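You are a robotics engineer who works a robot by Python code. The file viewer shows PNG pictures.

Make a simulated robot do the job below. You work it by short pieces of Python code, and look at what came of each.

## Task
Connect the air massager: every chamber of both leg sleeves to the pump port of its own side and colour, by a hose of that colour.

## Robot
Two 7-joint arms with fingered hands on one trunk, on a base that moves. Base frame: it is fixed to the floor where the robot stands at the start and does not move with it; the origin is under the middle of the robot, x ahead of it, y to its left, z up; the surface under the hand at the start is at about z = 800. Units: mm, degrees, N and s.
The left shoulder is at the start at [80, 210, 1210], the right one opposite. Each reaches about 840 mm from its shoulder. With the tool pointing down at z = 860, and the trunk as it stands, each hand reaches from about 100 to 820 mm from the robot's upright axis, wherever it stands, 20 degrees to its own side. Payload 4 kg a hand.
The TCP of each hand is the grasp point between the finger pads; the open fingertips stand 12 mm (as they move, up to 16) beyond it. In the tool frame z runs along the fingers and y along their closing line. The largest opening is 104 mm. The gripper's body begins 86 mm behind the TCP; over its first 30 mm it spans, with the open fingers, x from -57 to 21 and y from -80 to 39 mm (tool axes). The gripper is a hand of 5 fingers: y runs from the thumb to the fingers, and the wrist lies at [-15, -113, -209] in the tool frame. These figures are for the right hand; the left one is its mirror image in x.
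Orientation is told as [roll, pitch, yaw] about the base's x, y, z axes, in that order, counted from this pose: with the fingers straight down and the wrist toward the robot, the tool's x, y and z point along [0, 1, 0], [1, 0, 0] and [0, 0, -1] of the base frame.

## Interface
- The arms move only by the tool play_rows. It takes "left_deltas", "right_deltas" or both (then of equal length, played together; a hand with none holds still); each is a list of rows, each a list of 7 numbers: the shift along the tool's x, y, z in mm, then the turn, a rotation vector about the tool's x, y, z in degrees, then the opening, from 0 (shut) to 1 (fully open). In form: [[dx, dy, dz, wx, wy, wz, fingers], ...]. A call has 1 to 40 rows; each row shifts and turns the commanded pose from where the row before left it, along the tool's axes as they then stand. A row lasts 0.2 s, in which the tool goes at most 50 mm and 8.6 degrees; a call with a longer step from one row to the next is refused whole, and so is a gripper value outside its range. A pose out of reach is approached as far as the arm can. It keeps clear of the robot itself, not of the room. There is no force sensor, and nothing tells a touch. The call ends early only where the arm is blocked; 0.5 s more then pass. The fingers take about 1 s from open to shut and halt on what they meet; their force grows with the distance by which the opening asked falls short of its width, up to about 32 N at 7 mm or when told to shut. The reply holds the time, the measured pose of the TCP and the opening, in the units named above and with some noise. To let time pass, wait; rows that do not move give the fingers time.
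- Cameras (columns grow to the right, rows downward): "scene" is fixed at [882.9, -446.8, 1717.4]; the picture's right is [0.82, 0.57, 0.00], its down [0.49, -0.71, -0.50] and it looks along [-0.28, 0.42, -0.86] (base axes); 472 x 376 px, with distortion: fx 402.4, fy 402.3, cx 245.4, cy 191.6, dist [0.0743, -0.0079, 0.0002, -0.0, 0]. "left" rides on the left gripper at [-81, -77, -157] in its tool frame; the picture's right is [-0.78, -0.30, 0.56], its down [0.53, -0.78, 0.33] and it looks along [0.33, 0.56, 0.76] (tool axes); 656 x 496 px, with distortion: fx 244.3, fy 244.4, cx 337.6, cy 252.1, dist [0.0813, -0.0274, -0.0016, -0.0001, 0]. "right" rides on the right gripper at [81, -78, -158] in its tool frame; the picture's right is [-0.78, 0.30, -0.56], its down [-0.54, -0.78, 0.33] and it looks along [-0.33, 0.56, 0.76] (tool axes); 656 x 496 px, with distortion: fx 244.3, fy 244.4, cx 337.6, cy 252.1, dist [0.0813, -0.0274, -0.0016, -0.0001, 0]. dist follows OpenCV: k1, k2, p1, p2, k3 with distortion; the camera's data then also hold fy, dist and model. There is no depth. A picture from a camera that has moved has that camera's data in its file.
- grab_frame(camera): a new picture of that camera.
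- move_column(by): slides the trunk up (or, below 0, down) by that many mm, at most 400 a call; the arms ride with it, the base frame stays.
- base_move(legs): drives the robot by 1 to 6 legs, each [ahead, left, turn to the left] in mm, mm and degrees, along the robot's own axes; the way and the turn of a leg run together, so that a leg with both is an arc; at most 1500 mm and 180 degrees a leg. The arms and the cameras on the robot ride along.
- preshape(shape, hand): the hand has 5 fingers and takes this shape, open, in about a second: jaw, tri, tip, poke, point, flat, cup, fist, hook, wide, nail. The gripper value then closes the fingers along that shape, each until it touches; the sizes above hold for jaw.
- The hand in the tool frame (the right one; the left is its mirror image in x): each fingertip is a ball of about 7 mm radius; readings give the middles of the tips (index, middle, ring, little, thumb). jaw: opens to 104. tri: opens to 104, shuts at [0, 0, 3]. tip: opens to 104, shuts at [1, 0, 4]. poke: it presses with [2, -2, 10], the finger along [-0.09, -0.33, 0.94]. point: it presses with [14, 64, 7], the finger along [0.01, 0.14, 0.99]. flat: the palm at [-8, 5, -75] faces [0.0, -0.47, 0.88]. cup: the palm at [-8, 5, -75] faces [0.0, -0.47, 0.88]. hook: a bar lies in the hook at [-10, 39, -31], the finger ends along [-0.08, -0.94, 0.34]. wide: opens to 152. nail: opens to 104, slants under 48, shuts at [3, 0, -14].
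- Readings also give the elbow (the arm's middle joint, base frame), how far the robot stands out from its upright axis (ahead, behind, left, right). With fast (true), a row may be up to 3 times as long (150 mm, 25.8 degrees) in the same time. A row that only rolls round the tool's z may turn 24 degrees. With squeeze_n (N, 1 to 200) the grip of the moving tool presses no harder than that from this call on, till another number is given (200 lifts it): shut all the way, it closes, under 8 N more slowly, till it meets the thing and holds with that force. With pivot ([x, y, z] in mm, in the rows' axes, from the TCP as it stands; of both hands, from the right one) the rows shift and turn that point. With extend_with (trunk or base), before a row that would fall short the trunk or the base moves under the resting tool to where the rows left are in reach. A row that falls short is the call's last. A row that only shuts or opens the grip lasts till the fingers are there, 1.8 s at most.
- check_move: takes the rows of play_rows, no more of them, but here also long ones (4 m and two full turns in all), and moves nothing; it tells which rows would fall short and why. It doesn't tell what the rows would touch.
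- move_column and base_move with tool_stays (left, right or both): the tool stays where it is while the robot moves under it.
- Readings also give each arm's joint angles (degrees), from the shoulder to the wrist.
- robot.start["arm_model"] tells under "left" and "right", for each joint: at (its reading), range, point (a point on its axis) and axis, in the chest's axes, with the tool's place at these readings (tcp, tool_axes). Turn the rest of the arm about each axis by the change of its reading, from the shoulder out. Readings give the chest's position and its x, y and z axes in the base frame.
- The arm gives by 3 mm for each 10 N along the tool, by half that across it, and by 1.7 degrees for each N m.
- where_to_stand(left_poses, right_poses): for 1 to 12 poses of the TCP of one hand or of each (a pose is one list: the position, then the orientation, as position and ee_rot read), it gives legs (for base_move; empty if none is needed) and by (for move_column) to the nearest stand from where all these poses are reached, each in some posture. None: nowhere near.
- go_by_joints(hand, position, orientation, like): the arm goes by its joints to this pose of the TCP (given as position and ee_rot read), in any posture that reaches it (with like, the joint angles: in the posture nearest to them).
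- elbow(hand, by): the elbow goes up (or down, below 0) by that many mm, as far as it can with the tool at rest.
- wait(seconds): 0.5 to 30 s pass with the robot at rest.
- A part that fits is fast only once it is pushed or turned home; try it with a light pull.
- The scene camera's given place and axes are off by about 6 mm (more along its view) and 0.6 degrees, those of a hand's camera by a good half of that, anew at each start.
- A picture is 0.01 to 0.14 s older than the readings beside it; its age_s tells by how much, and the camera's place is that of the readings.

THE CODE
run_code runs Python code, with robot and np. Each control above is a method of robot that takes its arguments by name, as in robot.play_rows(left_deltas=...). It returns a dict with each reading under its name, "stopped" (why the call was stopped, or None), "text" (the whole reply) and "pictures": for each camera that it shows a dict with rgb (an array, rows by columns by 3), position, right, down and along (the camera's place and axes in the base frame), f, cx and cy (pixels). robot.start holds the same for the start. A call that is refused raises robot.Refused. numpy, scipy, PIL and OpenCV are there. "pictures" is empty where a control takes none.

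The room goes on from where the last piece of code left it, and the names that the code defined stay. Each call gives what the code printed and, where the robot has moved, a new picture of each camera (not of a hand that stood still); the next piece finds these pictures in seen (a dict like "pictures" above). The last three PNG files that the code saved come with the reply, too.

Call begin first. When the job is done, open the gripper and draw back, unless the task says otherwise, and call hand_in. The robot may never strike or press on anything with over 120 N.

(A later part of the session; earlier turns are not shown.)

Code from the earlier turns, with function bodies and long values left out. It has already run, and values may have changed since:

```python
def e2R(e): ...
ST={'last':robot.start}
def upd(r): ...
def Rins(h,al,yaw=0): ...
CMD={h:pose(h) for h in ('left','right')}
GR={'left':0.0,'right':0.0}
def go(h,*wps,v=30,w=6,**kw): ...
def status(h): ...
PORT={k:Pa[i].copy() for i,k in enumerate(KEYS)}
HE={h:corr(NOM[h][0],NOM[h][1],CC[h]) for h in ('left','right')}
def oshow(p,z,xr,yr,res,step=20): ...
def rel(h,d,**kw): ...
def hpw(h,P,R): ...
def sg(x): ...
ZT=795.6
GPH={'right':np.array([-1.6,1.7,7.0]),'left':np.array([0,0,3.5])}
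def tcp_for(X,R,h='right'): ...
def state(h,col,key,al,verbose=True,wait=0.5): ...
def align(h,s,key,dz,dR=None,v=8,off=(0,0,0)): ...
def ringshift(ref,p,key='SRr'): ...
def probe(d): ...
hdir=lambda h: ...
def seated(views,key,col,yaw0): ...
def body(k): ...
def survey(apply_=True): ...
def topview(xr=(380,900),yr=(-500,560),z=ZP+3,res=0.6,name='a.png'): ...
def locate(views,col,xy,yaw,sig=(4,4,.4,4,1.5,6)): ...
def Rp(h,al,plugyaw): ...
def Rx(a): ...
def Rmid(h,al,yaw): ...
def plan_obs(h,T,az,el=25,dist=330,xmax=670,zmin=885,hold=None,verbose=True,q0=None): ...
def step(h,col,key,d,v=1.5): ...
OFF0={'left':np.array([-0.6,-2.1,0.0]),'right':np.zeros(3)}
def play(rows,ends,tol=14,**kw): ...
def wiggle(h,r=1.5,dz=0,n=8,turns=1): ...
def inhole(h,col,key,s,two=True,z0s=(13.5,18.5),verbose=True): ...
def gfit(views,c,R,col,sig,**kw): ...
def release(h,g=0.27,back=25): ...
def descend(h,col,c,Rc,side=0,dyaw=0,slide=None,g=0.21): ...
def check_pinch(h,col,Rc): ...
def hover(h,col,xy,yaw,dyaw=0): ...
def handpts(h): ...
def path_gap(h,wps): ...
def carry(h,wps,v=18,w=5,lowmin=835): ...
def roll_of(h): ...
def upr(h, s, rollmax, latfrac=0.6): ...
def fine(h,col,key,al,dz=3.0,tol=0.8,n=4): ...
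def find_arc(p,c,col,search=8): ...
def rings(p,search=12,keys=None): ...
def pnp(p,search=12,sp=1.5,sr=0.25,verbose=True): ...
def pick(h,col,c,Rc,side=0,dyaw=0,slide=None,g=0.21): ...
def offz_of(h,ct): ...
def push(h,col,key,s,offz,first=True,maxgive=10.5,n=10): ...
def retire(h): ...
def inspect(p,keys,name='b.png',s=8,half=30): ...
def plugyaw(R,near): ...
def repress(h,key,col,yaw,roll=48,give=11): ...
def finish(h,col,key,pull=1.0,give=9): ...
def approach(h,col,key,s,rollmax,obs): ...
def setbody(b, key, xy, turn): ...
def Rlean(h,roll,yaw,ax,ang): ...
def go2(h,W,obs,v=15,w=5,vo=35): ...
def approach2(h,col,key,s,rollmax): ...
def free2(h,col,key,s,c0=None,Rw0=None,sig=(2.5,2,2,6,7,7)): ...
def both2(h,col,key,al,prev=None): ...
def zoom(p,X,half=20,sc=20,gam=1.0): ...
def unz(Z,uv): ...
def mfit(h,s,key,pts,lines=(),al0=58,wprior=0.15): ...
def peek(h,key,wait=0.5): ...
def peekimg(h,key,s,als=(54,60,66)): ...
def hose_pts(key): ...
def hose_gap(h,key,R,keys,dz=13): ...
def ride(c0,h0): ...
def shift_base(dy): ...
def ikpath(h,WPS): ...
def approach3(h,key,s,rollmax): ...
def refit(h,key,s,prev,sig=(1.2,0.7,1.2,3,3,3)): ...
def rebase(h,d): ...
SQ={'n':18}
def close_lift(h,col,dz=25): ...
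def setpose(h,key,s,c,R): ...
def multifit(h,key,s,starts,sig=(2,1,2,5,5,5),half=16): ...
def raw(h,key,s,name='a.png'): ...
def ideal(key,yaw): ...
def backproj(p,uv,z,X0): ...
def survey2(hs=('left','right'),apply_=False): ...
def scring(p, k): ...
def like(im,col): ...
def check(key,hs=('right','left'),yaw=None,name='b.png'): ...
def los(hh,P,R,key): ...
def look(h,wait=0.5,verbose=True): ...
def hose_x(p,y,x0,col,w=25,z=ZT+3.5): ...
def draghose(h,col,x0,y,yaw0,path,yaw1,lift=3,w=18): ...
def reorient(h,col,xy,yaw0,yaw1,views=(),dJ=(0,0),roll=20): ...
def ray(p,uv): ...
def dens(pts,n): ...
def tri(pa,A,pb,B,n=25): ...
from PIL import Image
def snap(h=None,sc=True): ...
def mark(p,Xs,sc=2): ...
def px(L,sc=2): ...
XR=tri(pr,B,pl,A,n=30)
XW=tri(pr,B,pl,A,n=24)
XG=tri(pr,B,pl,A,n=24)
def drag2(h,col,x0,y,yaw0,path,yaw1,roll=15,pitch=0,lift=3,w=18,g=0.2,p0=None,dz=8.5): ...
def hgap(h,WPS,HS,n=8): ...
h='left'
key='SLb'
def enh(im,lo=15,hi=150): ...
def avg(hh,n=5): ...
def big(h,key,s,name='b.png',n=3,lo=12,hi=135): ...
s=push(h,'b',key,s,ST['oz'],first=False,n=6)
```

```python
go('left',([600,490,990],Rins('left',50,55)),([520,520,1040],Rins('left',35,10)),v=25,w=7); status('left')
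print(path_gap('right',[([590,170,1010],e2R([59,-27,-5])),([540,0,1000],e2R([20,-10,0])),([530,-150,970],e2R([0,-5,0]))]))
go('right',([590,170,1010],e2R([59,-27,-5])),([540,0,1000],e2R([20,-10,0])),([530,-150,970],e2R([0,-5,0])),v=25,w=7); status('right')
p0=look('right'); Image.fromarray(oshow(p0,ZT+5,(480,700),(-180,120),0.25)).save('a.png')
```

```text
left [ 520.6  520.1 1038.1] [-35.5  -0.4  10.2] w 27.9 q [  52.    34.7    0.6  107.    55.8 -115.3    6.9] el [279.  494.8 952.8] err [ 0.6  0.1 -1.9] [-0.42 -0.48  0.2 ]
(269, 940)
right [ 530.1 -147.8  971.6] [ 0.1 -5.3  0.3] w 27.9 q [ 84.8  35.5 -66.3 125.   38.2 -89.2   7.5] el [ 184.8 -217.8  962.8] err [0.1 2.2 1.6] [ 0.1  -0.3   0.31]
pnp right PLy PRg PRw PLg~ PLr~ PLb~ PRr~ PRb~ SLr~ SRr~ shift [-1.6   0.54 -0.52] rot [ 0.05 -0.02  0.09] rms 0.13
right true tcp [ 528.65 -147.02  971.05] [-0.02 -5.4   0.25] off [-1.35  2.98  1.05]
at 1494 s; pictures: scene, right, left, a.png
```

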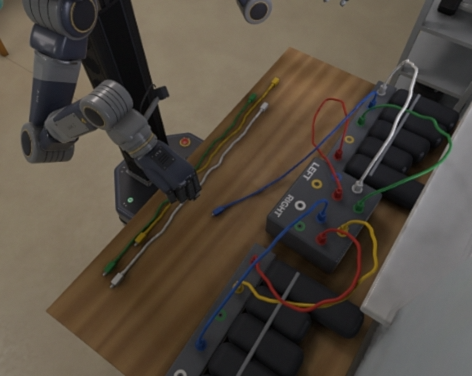

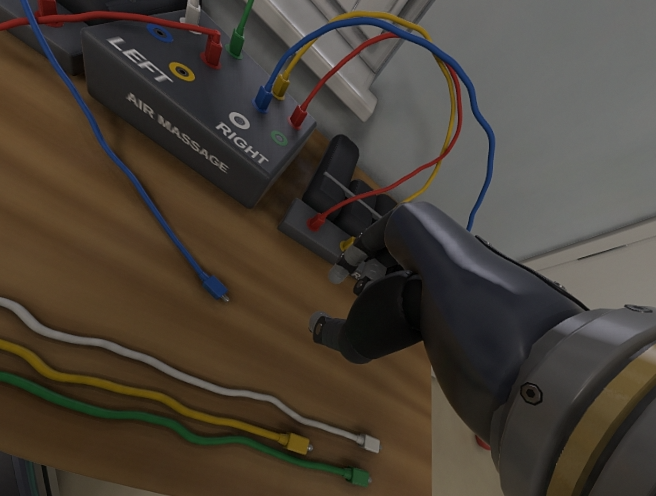

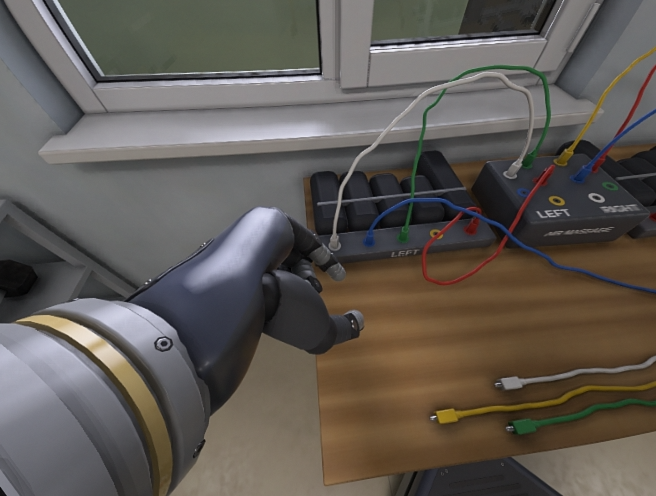

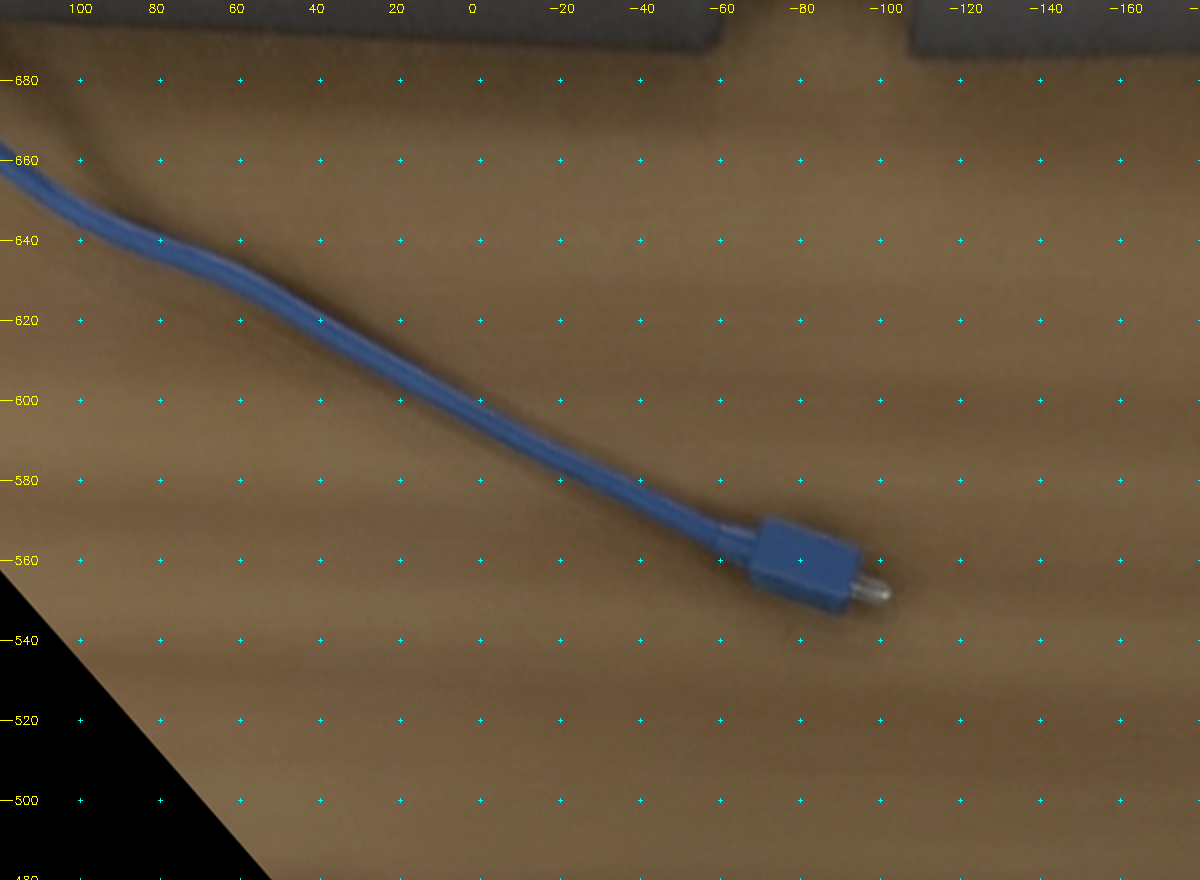

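```python
cB,RB_=hover('right','b',(558.5,-81),-109)
```

```text
pnp right SRr~ shift [ 1.25  1.36 -1.49] rot [ 0.3  -0.19 -0.06] rms 0.01
right true tcp [559.1  -87.66 878.31] [-49.89   0.07 -18.63] off [ 3.8   2.19 -1.72]
right [557.3 -88.6 880.8] [-50.1  -0.1 -18.9] w 21.6 q [  27.9   31.3  -72.3   93.   -31.  -115.5   28.2] el [ 309.9 -135.7  949.5] err [2.   1.25 0.76] [-0.13 -0.06  0.1 ]
plug [558.8  -82.13 802.8 ] yaw -108.6 roll -2.0 pitch -0.2 (0.64, 0.0)
at 1498 s; pictures: scene, right, a.png
```

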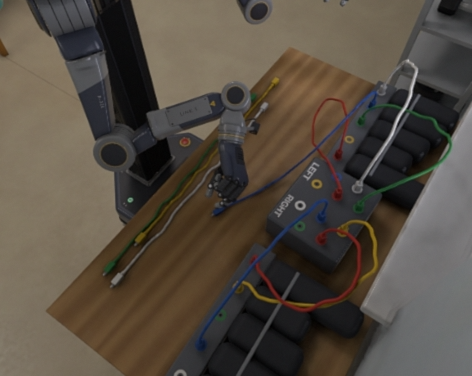

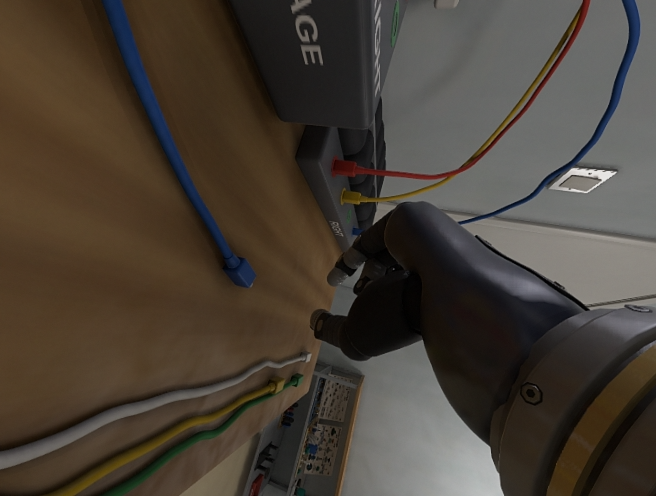

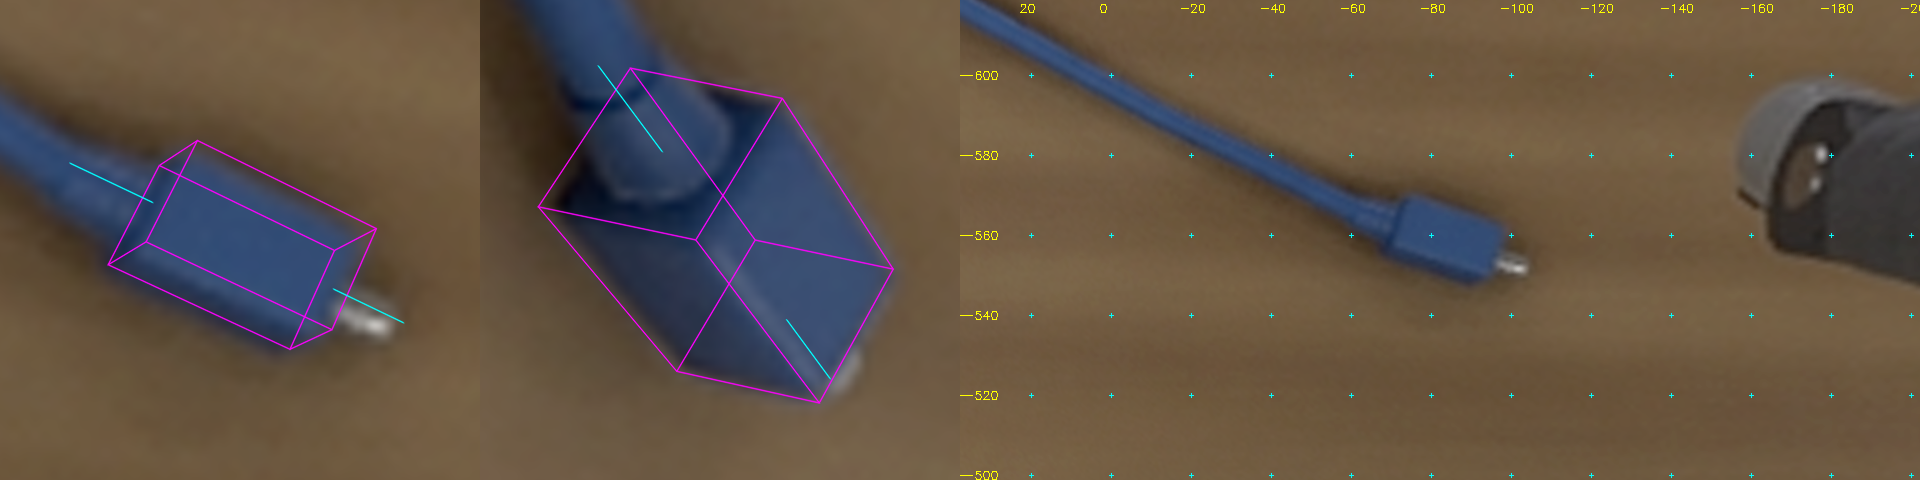

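```python
SQ['n']=26
al=pick('right','b',cB,RB_); status('right')
h='right'; key='PLb'
for yaw in (-50,-58,-65,-75,-85):
    for roll in (30,42):
        Rh=Rins(h,roll,yaw); Y,r=hpw(h,tcp_for(PORT[key]+[0,0,14],Rh,h),Rh)
        print(yaw,roll,hose_gap(h,key,Rh,['PLr','PLw','PRb','PLg']),'red',(np.linalg.norm(Y[:,None]-dens(XR,200)[None],axis=2).min(1)-r-3).round()[:8])
```

```text
plug from pinch (along, across, up) [ 4.46 -0.27 -0.58] (0.6, 0.0) err [0.73 0.11 6.23] [-0.35 -0.41 -0.01]
plug from pinch (along, across, up) [ 4.18 -0.81 -0.9 ] (0.56, 0.1) err [2.45 2.77 5.94] [-0.38 -0.19  0.09]
held [-0.07  0.05  1.13] [39.19  0.84] (0.56, 0.0) [0.5, 10.8, 5.2] [0.2, -12.4, 2.6]
right [558.4 -80.2 831.2] [-50.2  -0.1 -18.3] w 6.4 q [  23.    23.5  -65.4   85.3  -38.  -106.8   31. ] el [ 285.3 -108.3  930.4] err [ 0.45 -0.13  2.54] [-0.22 -0.03  0.29]
-50 30 {'PLr': 17.5, 'PLw': 36.0, 'PRb': 73.1, 'PLg': 70.5} red [ 9.  1. 34.  6. 49. 61. 37. 52.]
-50 42 {'PLr': 26.0, 'PLw': 36.6, 'PRb': 68.2, 'PLg': 70.8} red [ 9.  0. 38. 10. 48. 64. 36. 52.]
-58 30 {'PLr': 23.4, 'PLw': 37.8, 'PRb': 77.1, 'PLg': 71.4} red [ 8.  3. 35.  9. 50. 64. 38. 53.]
-58 42 {'PLr': 27.4, 'PLw': 38.5, 'PRb': 74.6, 'PLg': 71.8} red [ 7.  3. 39. 12. 50. 66. 36. 53.]
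-65 30 {'PLr': 27.5, 'PLw': 39.5, 'PRb': 80.8, 'PLg': 72.4} red [ 6.  6. 36. 11. 52. 65. 38. 54.]
-65 42 {'PLr': 27.6, 'PLw': 40.2, 'PRb': 80.9, 'PLg': 72.9} red [ 6.  5. 40. 14. 52. 68. 36. 53.]
-75 30 {'PLr': 28.0, 'PLw': 41.9, 'PRb': 87.1, 'PLg': 74.2} red [ 5.  9. 37. 13. 53. 67. 39. 54.]
-75 42 {'PLr': 28.3, 'PLw': 42.6, 'PRb': 89.3, 'PLg': 74.8} red [ 5.  8. 39. 15. 54. 68. 36. 53.]
-85 30 {'PLr': 29.1, 'PLw': 44.4, 'PRb': 94.3, 'PLg': 76.3} red [ 4. 11. 37. 14. 55. 67. 41. 55.]
-85 42 {'PLr': 29.5, 'PLw': 45.1, 'PRb': 97.3, 'PLg': 76.9} red [ 3. 11. 38. 16. 56. 68. 37. 52.]
at 1507 s; pictures: scene, right, a.png
```

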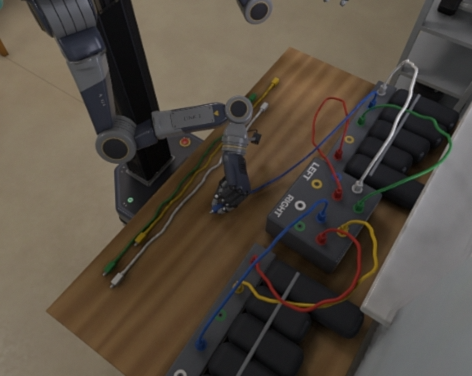

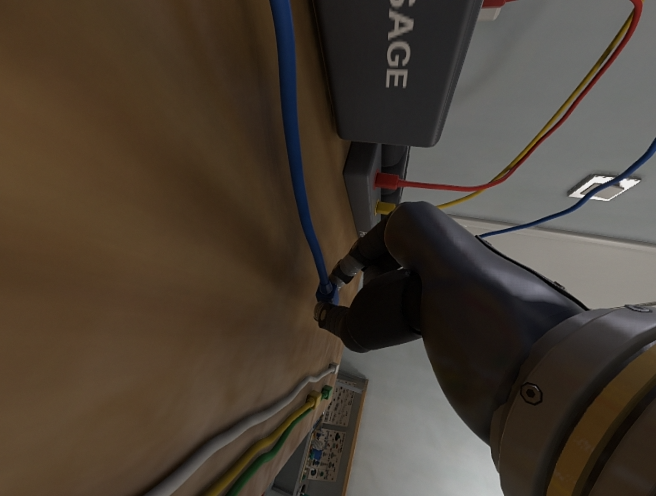

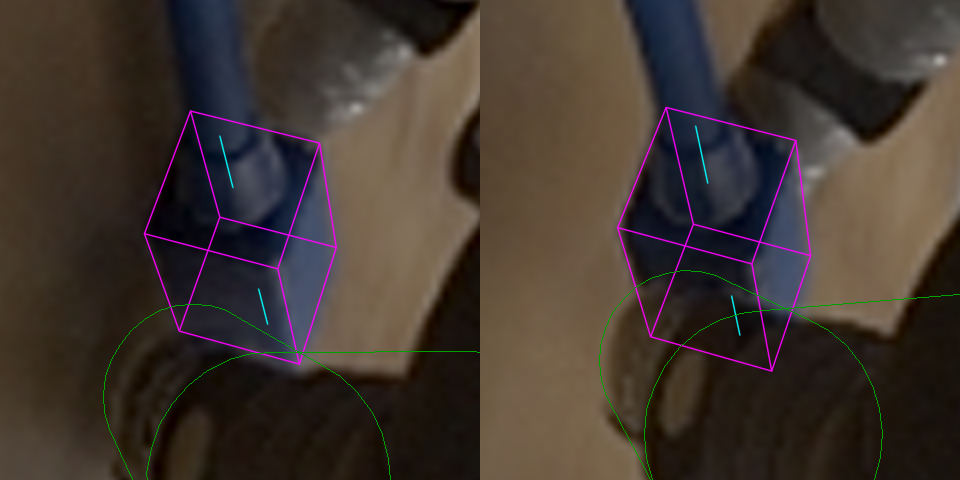

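```python
yaw=-66
XB=np.array([(792,6,905),(790,5,960),(785,-20,1030),(775,-80,1075),(760,-170,1080),(740,-280,1020),(725,-350,920)],float)
WPS=[([565,-65,900],CMD[h][1]),([650,-30,1030],Rmid(h,42,yaw)),([765,70,1085],Rlean(h,30,yaw,[1,0,0],-40)),([785,120,1010],Rins(h,30,yaw)),(PORT[key]+[3,0,55],Rins(h,34,yaw))]
print(ikpath(h,WPS)); print(hgap(h,WPS,[XR,XG,XW,XB]))
carry(h,WPS[:4],v=16); upd(robot.wait(seconds=0.8))
ps=robot.grab_frame(camera='scene')['pictures']['scene']
Image.fromarray(ps['rgb'][0:300,160:460]).resize((900,900),Image.LANCZOS).save('a.png')
s=state(h,'b',key,38); Image.fromarray(s['img']).save('b.png')
```

```text
[565, -65, 900] [ -12.   22.  -20.   90.  -55. -107.   12.] 0.0 7.9
[650, -30, 1030] [ -18.   10.  -16.   91. -104.  -71.   66.] 0.0 44.5
[765, 70, 1085] [-44.  60.  22.  58. -89. -83.  71.] 0.0 32.2
[785, 120, 1010] [-50.  67.  49.  61. -75. -72.  81.] 0.0 43.2
[772.82 127.41 935.58] [-54.  56.  53.  64. -73. -63.  89.] 0.0 52.2
True
[[122. 232. 229. 157.]
 [135. 231. 228. 116.]
 [135. 141. 116.  76.]
 [ 88.  82.  51.  83.]
 [ 17.  71.  37.  78.]]
path gap, low 266 849
right [ 783.5  122.8 1018.7] [ 30.1  -0.2 -65.7] w 6.4 q [-21.9  57.6  -9.8  62.1 -31.4 -93.2  95.9] el [ 411.    38.  1030.7] err [1.12 2.11 1.84] [-0.14 -0.17  0.3 ]
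pnp right PLw~ PLb~ SLr~ shift [2.15 1.06 0.03] rot [ 0.14 -0.33 -0.03] rms 0.08
right true tcp [ 783.73  122.05 1017.89] [ 30.21  -0.28 -65.48] off [1.36 1.36 1.03]
in hand [-0.76  1.71  7.4 ] [49.7   1.04] n [] | tip-port [ 10.75  -9.28 109.15] axis [-0.29 -0.16 -0.94] | err [0.42 0.81 1.54] [-0.23 -0.21  0.3 ]
at 1518 s; pictures: scene, right, a.png, b.png
```

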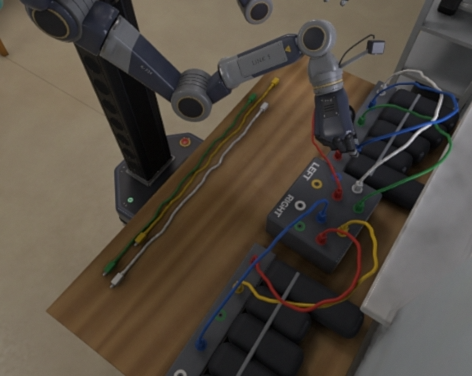

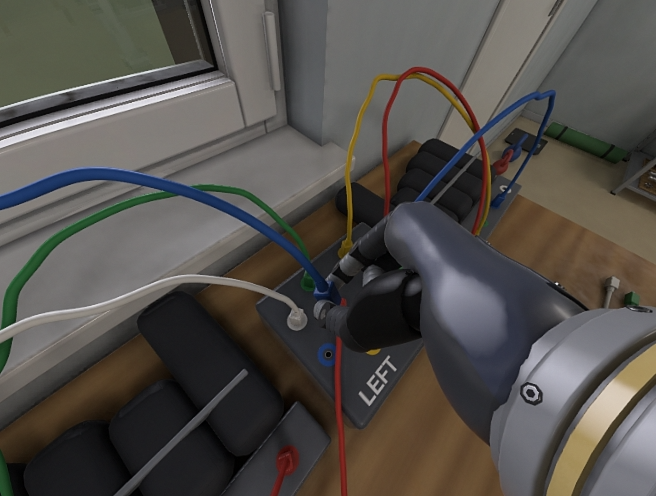

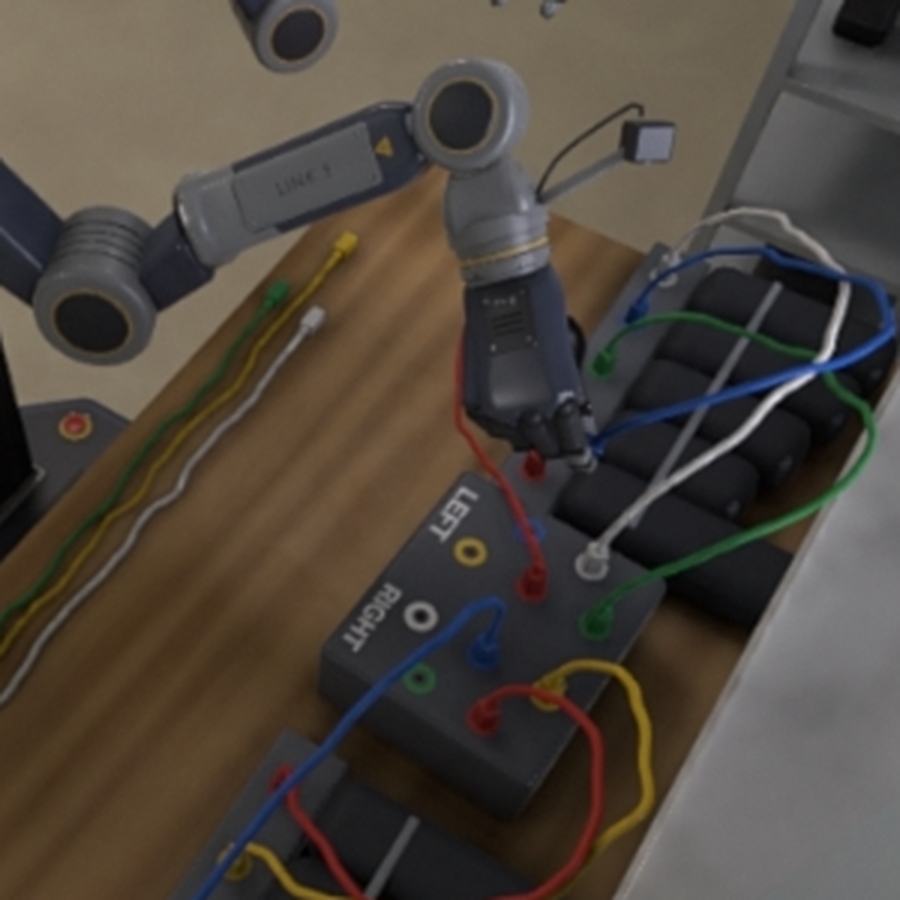

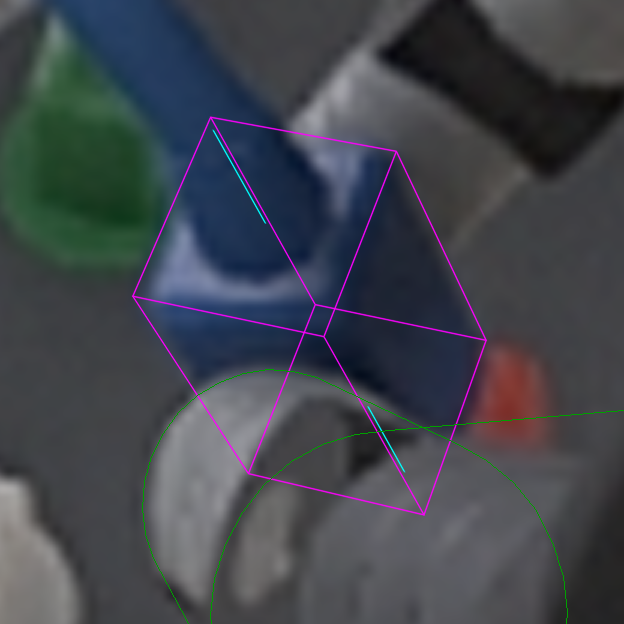

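```python
def sight(hh,P,R,key,H,dzs=(0,10,20)):
    cp=P+R@HE[hh][0]; L=np.linspace(0,1,300)[:,None]; D=dens(H,200)
    return [float(np.linalg.norm((PORT[key]+[0,0,dz]+L*(cp-PORT[key]-[0,0,dz]))[:,None]-D[None],axis=2).min().round(1)) for dz in dzs]
Rh=Rins(h,44,yaw); C={}
for az,el in ((120,16),(128,16),(138,18),(128,22)):
    Po,Ro=plan_obs('left',PORT[key]+[0,0,12],az,el,360,650,945,hold=(tcp_for(PORT[key]+[0,0,20],Rh,h),Rh),q0=[23,5,-8,107,46,-60,10]); C[az,el]=(Po,Ro)
    print('   sight',sight('left',Po,Ro,key,XR),hgap('left',[(Po+Ro@GPH['left'],Ro)],[XR]))
```

```text
obs left [616. 345. 961.] [-57. -19.   1.] q [ 30.  13.  -2.  95.  71. -75. -13.] cost 17.0 dist 458 az 133 el 25 gap 135 low 941
   sight [11.5, 12.0, 13.2] [[45.]]
obs left [621. 324. 962.] [-59. -27.   7.] q [ 27.   5.  -3.  97.  77. -62. -22.] cost 10.7 dist 442 az 137 el 22 gap 116 low 943
   sight [9.0, 10.2, 12.2] [[44.]]
obs left [625. 295. 962.] [-58. -28.  12.] q [ 24.   0.  -7. 102.  72. -50. -20.] cost 5.0 dist 418 az 143 el 24 gap 94 low 944
   sight [6.3, 8.2, 11.0] [[40.]]
obs left [618. 319. 960.] [-53. -15.   3.] q [ 27.  11.  -5. 101.  63. -71.  -5.] cost 8.1 dist 435 az 136 el 28 gap 113 low 943
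   sight [10.0, 11.0, 12.7] [[40.]]
at 1518 s; pictures: none, as the robot has not moved
```

```python
for az,el in ((120,16),(128,16),(135,16)):
    Po,Ro=plan_obs('left',PORT[key]+[0,0,12],az,el,330,660,950,hold=(tcp_for(PORT[key]+[0,0,20],Rh,h),Rh),q0=[18,34,-53,85,77,-49,-105]); C[az,el,1]=(Po,Ro)
    print('   sight',sight('left',Po,Ro,key,XR),hgap('left',[(Po+Ro@GPH['left'],Ro)],[XR]),path_gap('left',[(Po,Ro)]))
```

```text
obs left [625.  56. 920.] [  60.  -26. -111.] q [  22.   21.  -53.   83.   90.  -37. -124.] cost 791.6 dist 294 az 167 el 0 gap -2 low 871
   sight [13.1, 6.9, 0.3] [[84.]] (52, 871)
obs left [624.  66. 918.] [  62.  -22. -111.] q [  23.   19.  -53.   85.   85.  -38. -125.] cost 777.6 dist 296 az 165 el -0 gap -4 low 868
   sight [12.5, 6.5, 1.0] [[84.]] (53, 868)
obs left [625.  64. 920.] [  61.  -24. -111.] q [  23.   20.  -54.   85.   86.  -37. -124.] cost 767.0 dist 296 az 166 el 0 gap -4 low 871
   sight [12.7, 6.5, 0.7] [[85.]] (53, 871)
at 1518 s; pictures: none, as the robot has not moved
```

```python
Po,Ro=C[120,16]
go2(h,[(tcp_for(PORT[key]+[6,3,75],Rins(h,40,yaw),h),Rins(h,40,yaw)),(tcp_for(PORT[key]+[3,1,45],Rh,h),Rh)],[(Po,Ro)])
s=peek(h,key); s=multifit(h,key,s,[(42,0),(50,0),(58,0)],sig=(1.5,.8,1.5,4,4,4)); big(h,key,s)
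```

```text
pinch-port [ 2.9   2.35 46.4 ] give [-1.61  1.89 -0.74] index [0.7, 12.1, 5.0] thumb [-0.1, -11.7, 2.7] e [ 43.94  -0.49 -65.71]
free fit: centre [ 3.88  2.56 44.92] axis [-0.1  -0.04 -0.99] tip [ 1.58  1.55 22.36] in hand [-1.92  1.9   8.74] [50.28 -0.55] (0.47, 0.0)
free fit: centre [ 3.88  2.57 44.82] axis [-0.12 -0.04 -0.99] tip [ 1.26  1.57 22.29] in hand [-1.99  1.89  8.82] [51.02 -0.93] (0.49, 0.0)
free fit: centre [ 3.85  2.53 44.81] axis [-0.14 -0.04 -0.99] tip [ 0.68  1.68 22.35] in hand [-2.02  1.91  8.8 ] [52.17 -1.82] (0.48, 0.0)
best tip [ 1.26  1.57 22.29] al 51.021276960574184 [0.5, 0.5, 0.498]
at 1520 s; pictures: scene, right, left, a.png, b.png
```

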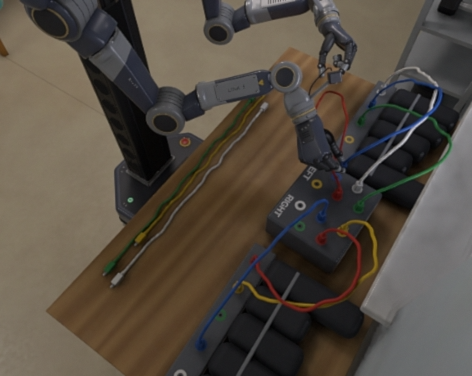

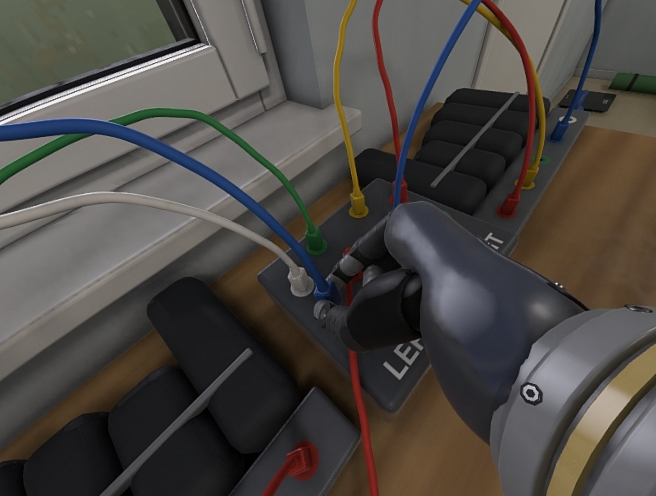

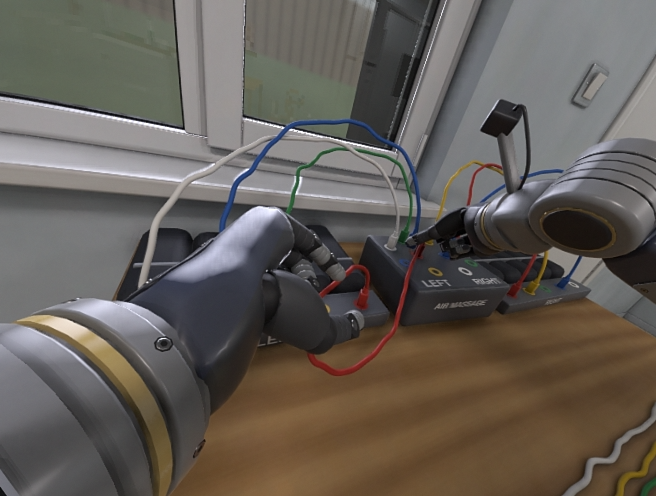

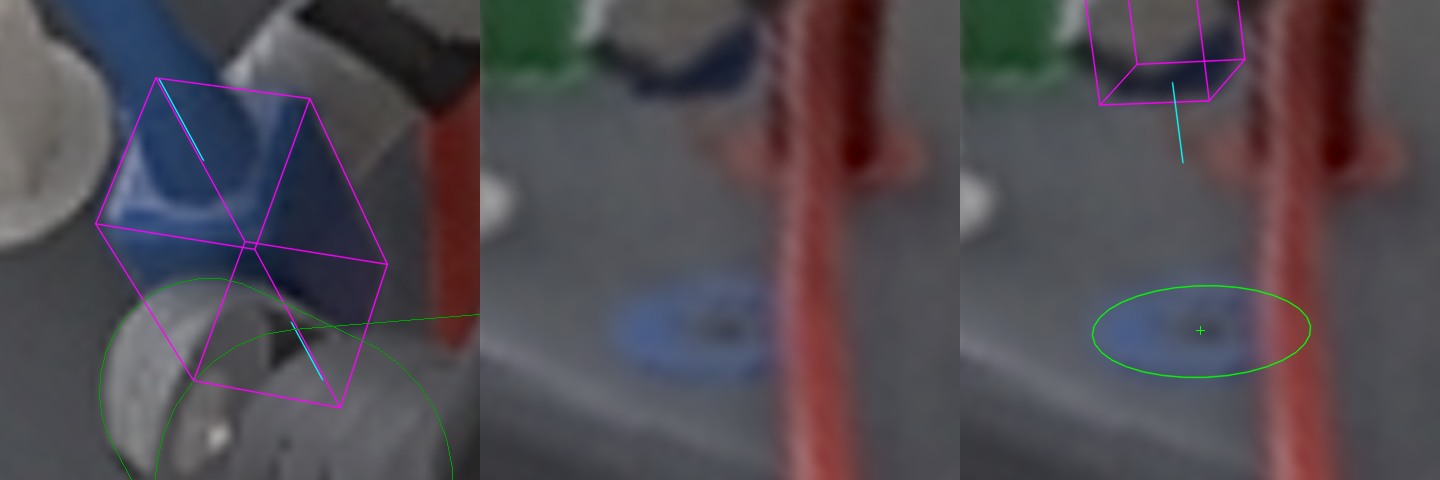

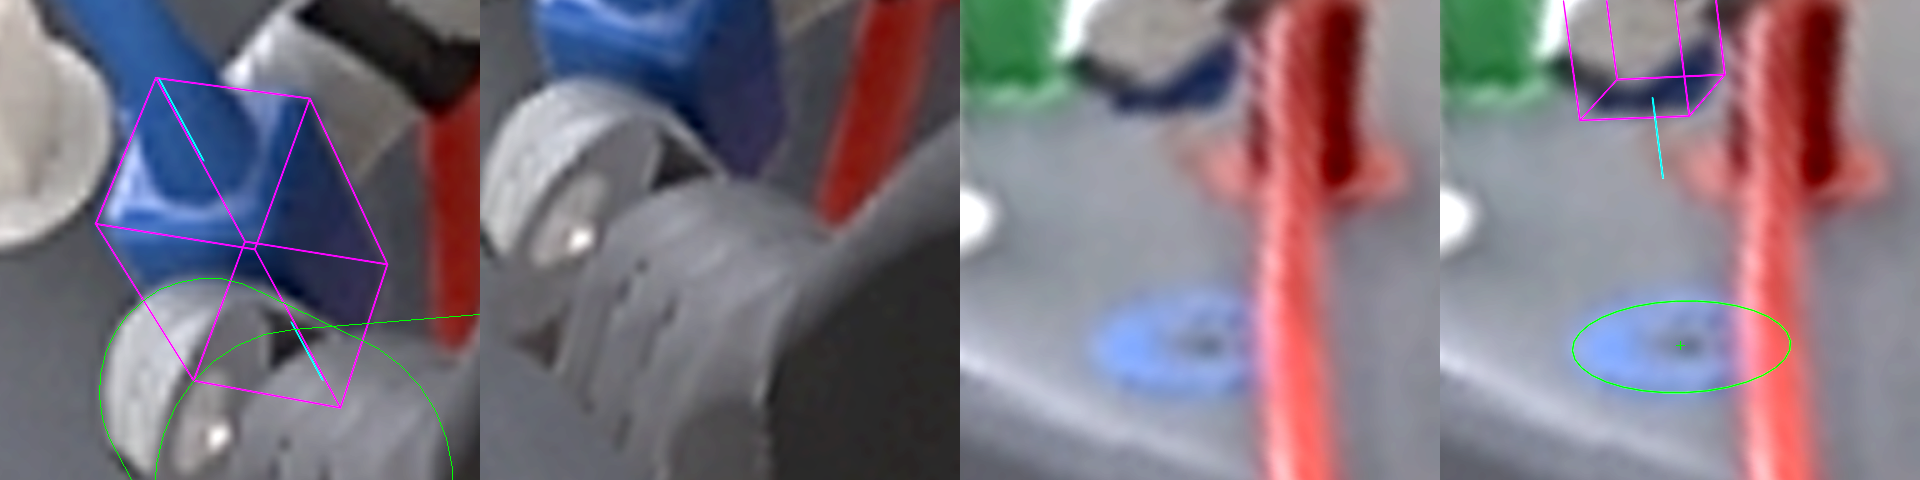

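```python
prev=dict(s); ST['oz']=offz_of(h,s['ct'])
align(h,s,key,3.5,upr(h,s,47),v=5)
s=peek(h,key); s=refit(h,key,s,prev); big(h,key,s); status(h)
```

```text
pinch-port [-0.12  0.47 26.6 ] give [-2.18  1.98 -1.81] index [3.5, 10.5, 4.4] thumb [-1.1, -11.4, 1.5] e [ 47.03  -0.52 -65.71]
free fit: centre [ 1.38  1.3  24.73] axis [-0.1  -0.07 -0.99] tip [-0.83 -0.18  2.19] in hand [-1.8   1.54  9.53] [53.66  0.61] (0.35, 0.2)
right [764.4 128.6 913.1] [ 46.9  -0.4 -65.7] w 7.1 q [-21.2  34.3 -12.5  71.  -39.8 -70.9 117.8] el [329.3   4.1 951.8] err [-1.59  2.25  0.31] [-0.18  0.03  0.31]
at 1523 s; pictures: scene, right, b.png
```

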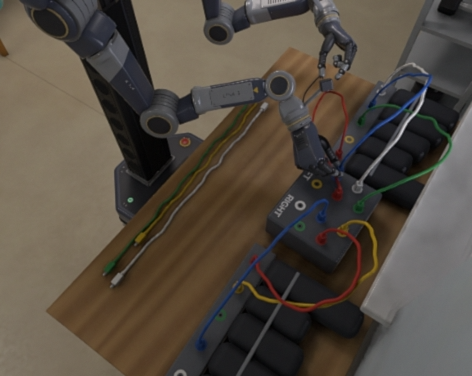

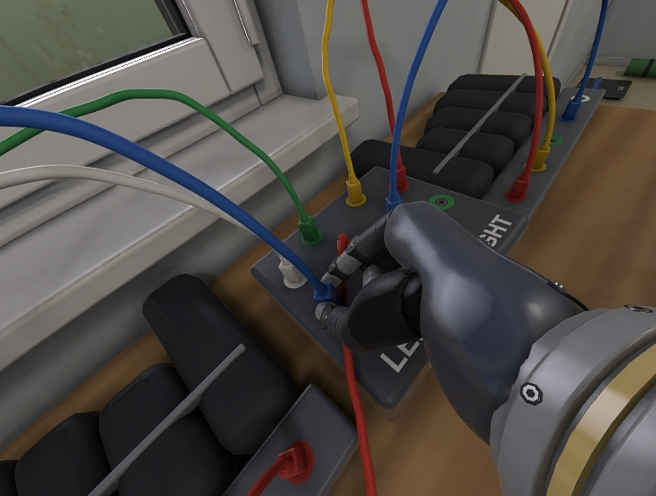

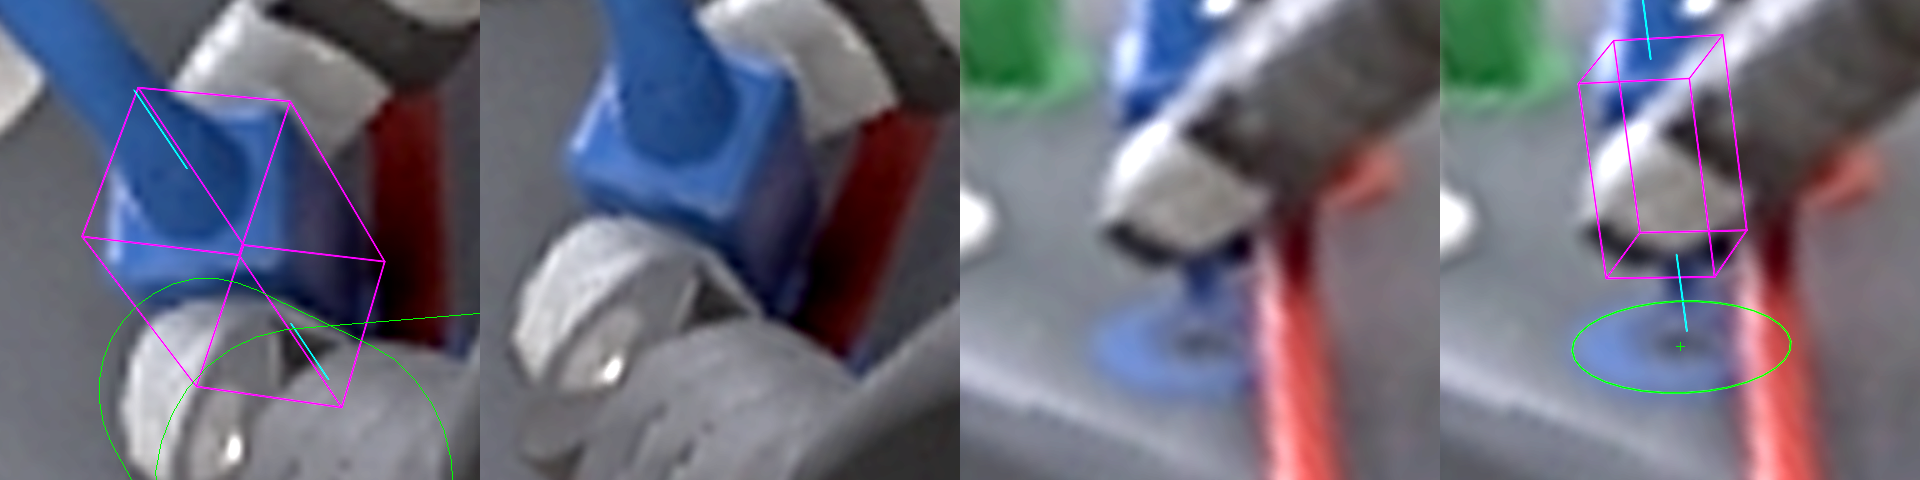

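```python
rel(h,[0,0,15],v=5)
RL=e2R([-28,-18,-5]); GR['left']=0.05
WL=[([625,385,940],RL),([618,372,868],RL),([610,335,866],RL),([582,282,866],RL)]
print(ikpath('left',WL)); print(hgap('left',WL,[XR,XG])); W=[(tcp_for(X,R,'left'),R) for X,R in WL]; print(path_gap('left',W)); print(W[-1][0]+RL@HE['left'][0])
go('left',*W[:2],v=12); go('left',*W[2:],v=6); upd(robot.wait(seconds=0.5)); status('left')
s=peek(h,key); s=multifit(h,key,s,[(45,0),(53,0)],sig=(1.5,.8,1.5,4,4,4)); big(h,key,s)
```

```text
[625, 385, 940] [ 50.  18. -29. 103.  53. -74. -13.] 0.0 41.5
[618, 372, 868] [ 39.   8. -16.  97.  51. -67. -26.] 0.0 47.8
[610, 335, 866] [ 31.   3. -13. 101.  47. -64. -23.] 0.0 46.1
[582, 282, 866] [ -8.  -5.  16. 108.  41. -56. -15.] 0.0 38.9
True
[[ 41. 109.]
 [ 23.  91.]
 [  6.  92.]
 [-13.  99.]]
(111, 907)
[ 448.09  300.2  1016.99]
left [582.7 283.4 872. ] [-28.5 -18.4  -4.4] w 4.0 q [ 25.7  -4.5 -16.3 108.2  41.  -57.3 -17. ] el [143.2 358.6 911.7] err [ 2.49 -0.44  1.97] [-0.51 -0.36  0.44]
pinch-port [ 0.47 -0.93 42.03] give [-1.57  0.57 -1.37] index [1.4, 10.3, 3.2] thumb [-4.5, -11.7, 3.1] e [ 46.94  -0.37 -65.67]
free fit: centre [-0.02 -0.21 39.25] axis [ 0.04 -0.16 -0.99] tip [ 0.78 -3.86 16.86] in hand [-3.73  0.82  8.79] [48.92  8.91] (0.4, 0.0)
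free fit: centre [-0.07 -0.16 39.26] axis [ 0.   -0.16 -0.99] tip [-0.02 -3.84 16.86] in hand [-3.74  0.76  8.75] [50.68  8.16] (0.41, 0.0)
best tip [ 0.78 -3.86 16.86] al 48.92053511356862 [0.453, 0.45]
at 1532 s; pictures: scene, right, left, a.png, b.png
```

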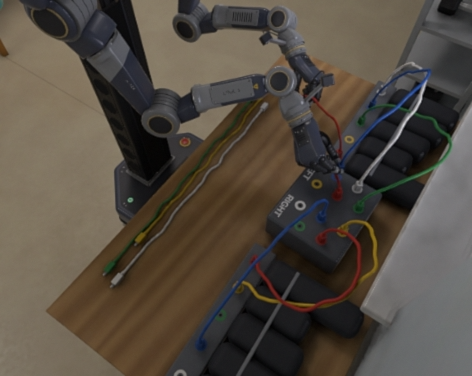

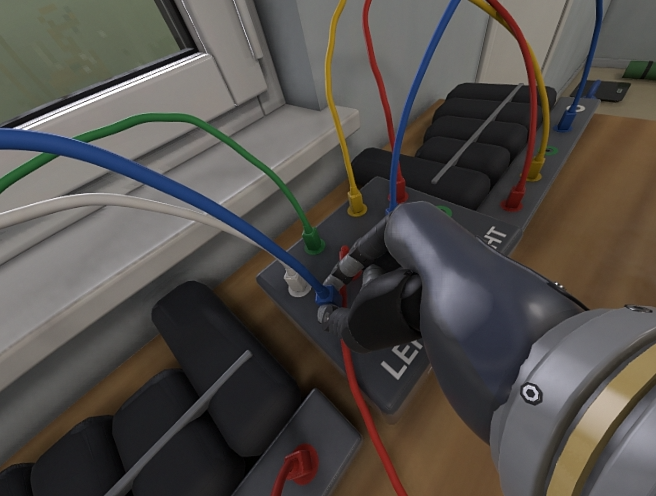

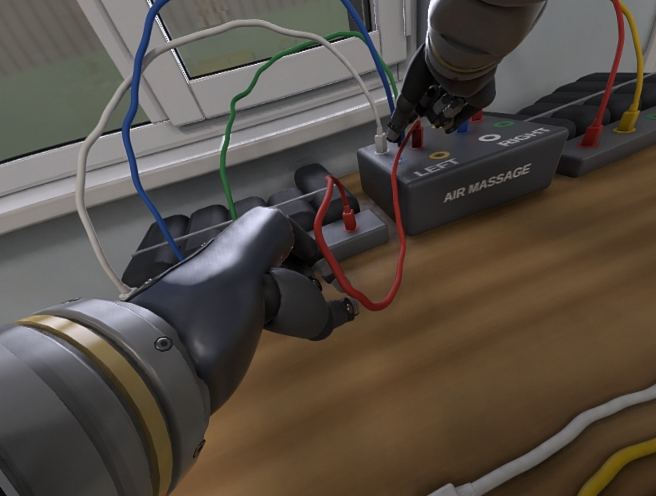

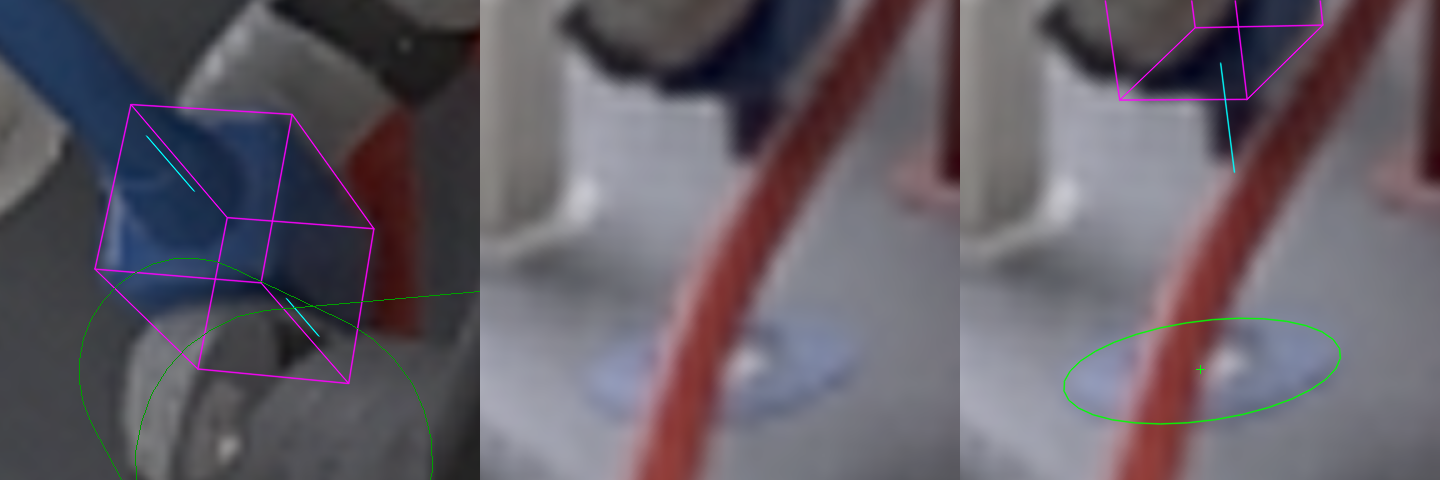

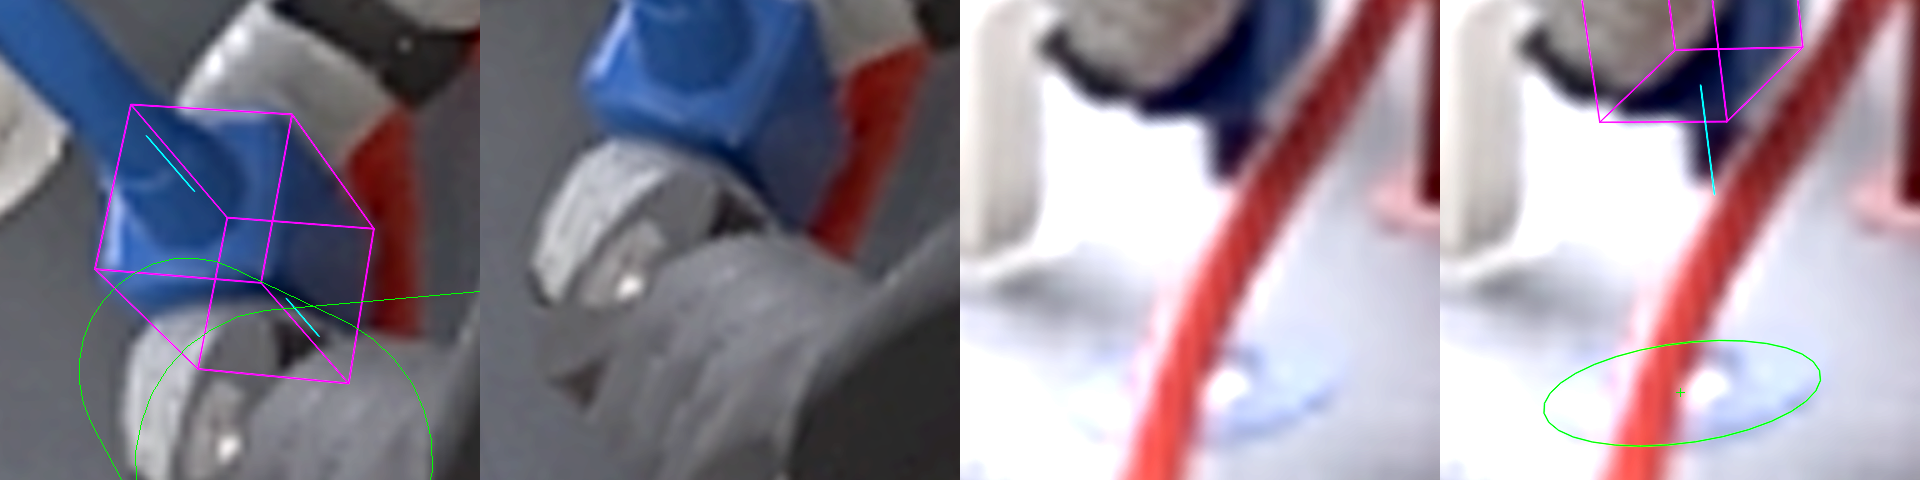

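```python
go('left',W[2],W[1],v=10); go('left',W[0],(Po,Ro),v=15)
s=peek(h,key); s=multifit(h,key,s,[(45,6),(53,6),(50,-6)],sig=(2,.8,1.5,6,4,4)); big(h,key,s); status(h)
```

```text
pinch-port [ 0.32 -0.62 42.09] give [-1.73  0.88 -1.31] index [1.4, 10.3, 3.2] thumb [-4.1, -12.4, 2.3] e [ 46.98  -0.44 -65.7 ]
free fit: centre [ 0.04  0.25 42.66] axis [ 0.14 -0.15 -0.98] tip [ 3.3  -3.15 20.46] in hand [-1.1   0.79  6.68] [42.93 10.86] (0.35, 0.1)
free fit: centre [-0.4   0.2  41.45] axis [ 0.07 -0.14 -0.99] tip [ 1.17 -2.98 19.02] in hand [-2.28  0.65  7.2 ] [46.67  8.55] (0.34, 0.0)
free fit: centre [-0.09  0.32 41.89] axis [-0.06 -0.04 -1.  ] tip [-1.37 -0.54 19.25] in hand [-1.73  0.67  7.14] [50.82  0.21] (0.31, 1.5)
best tip [ 3.3  -3.15 20.46] al 42.92616221460886 [0.366, 0.359, 0.327]
right [765.4 127.1 929.8] [ 46.9  -0.3 -65.7] w 6.4 q [-21.2  35.4 -12.2  72.7 -39.  -72.7 115.7] el [335.2   5.4 954.7] err [-0.59  0.75  2.01] [-0.09  0.07  0.31]
at 1538 s; pictures: scene, left, a.png, b.png
```

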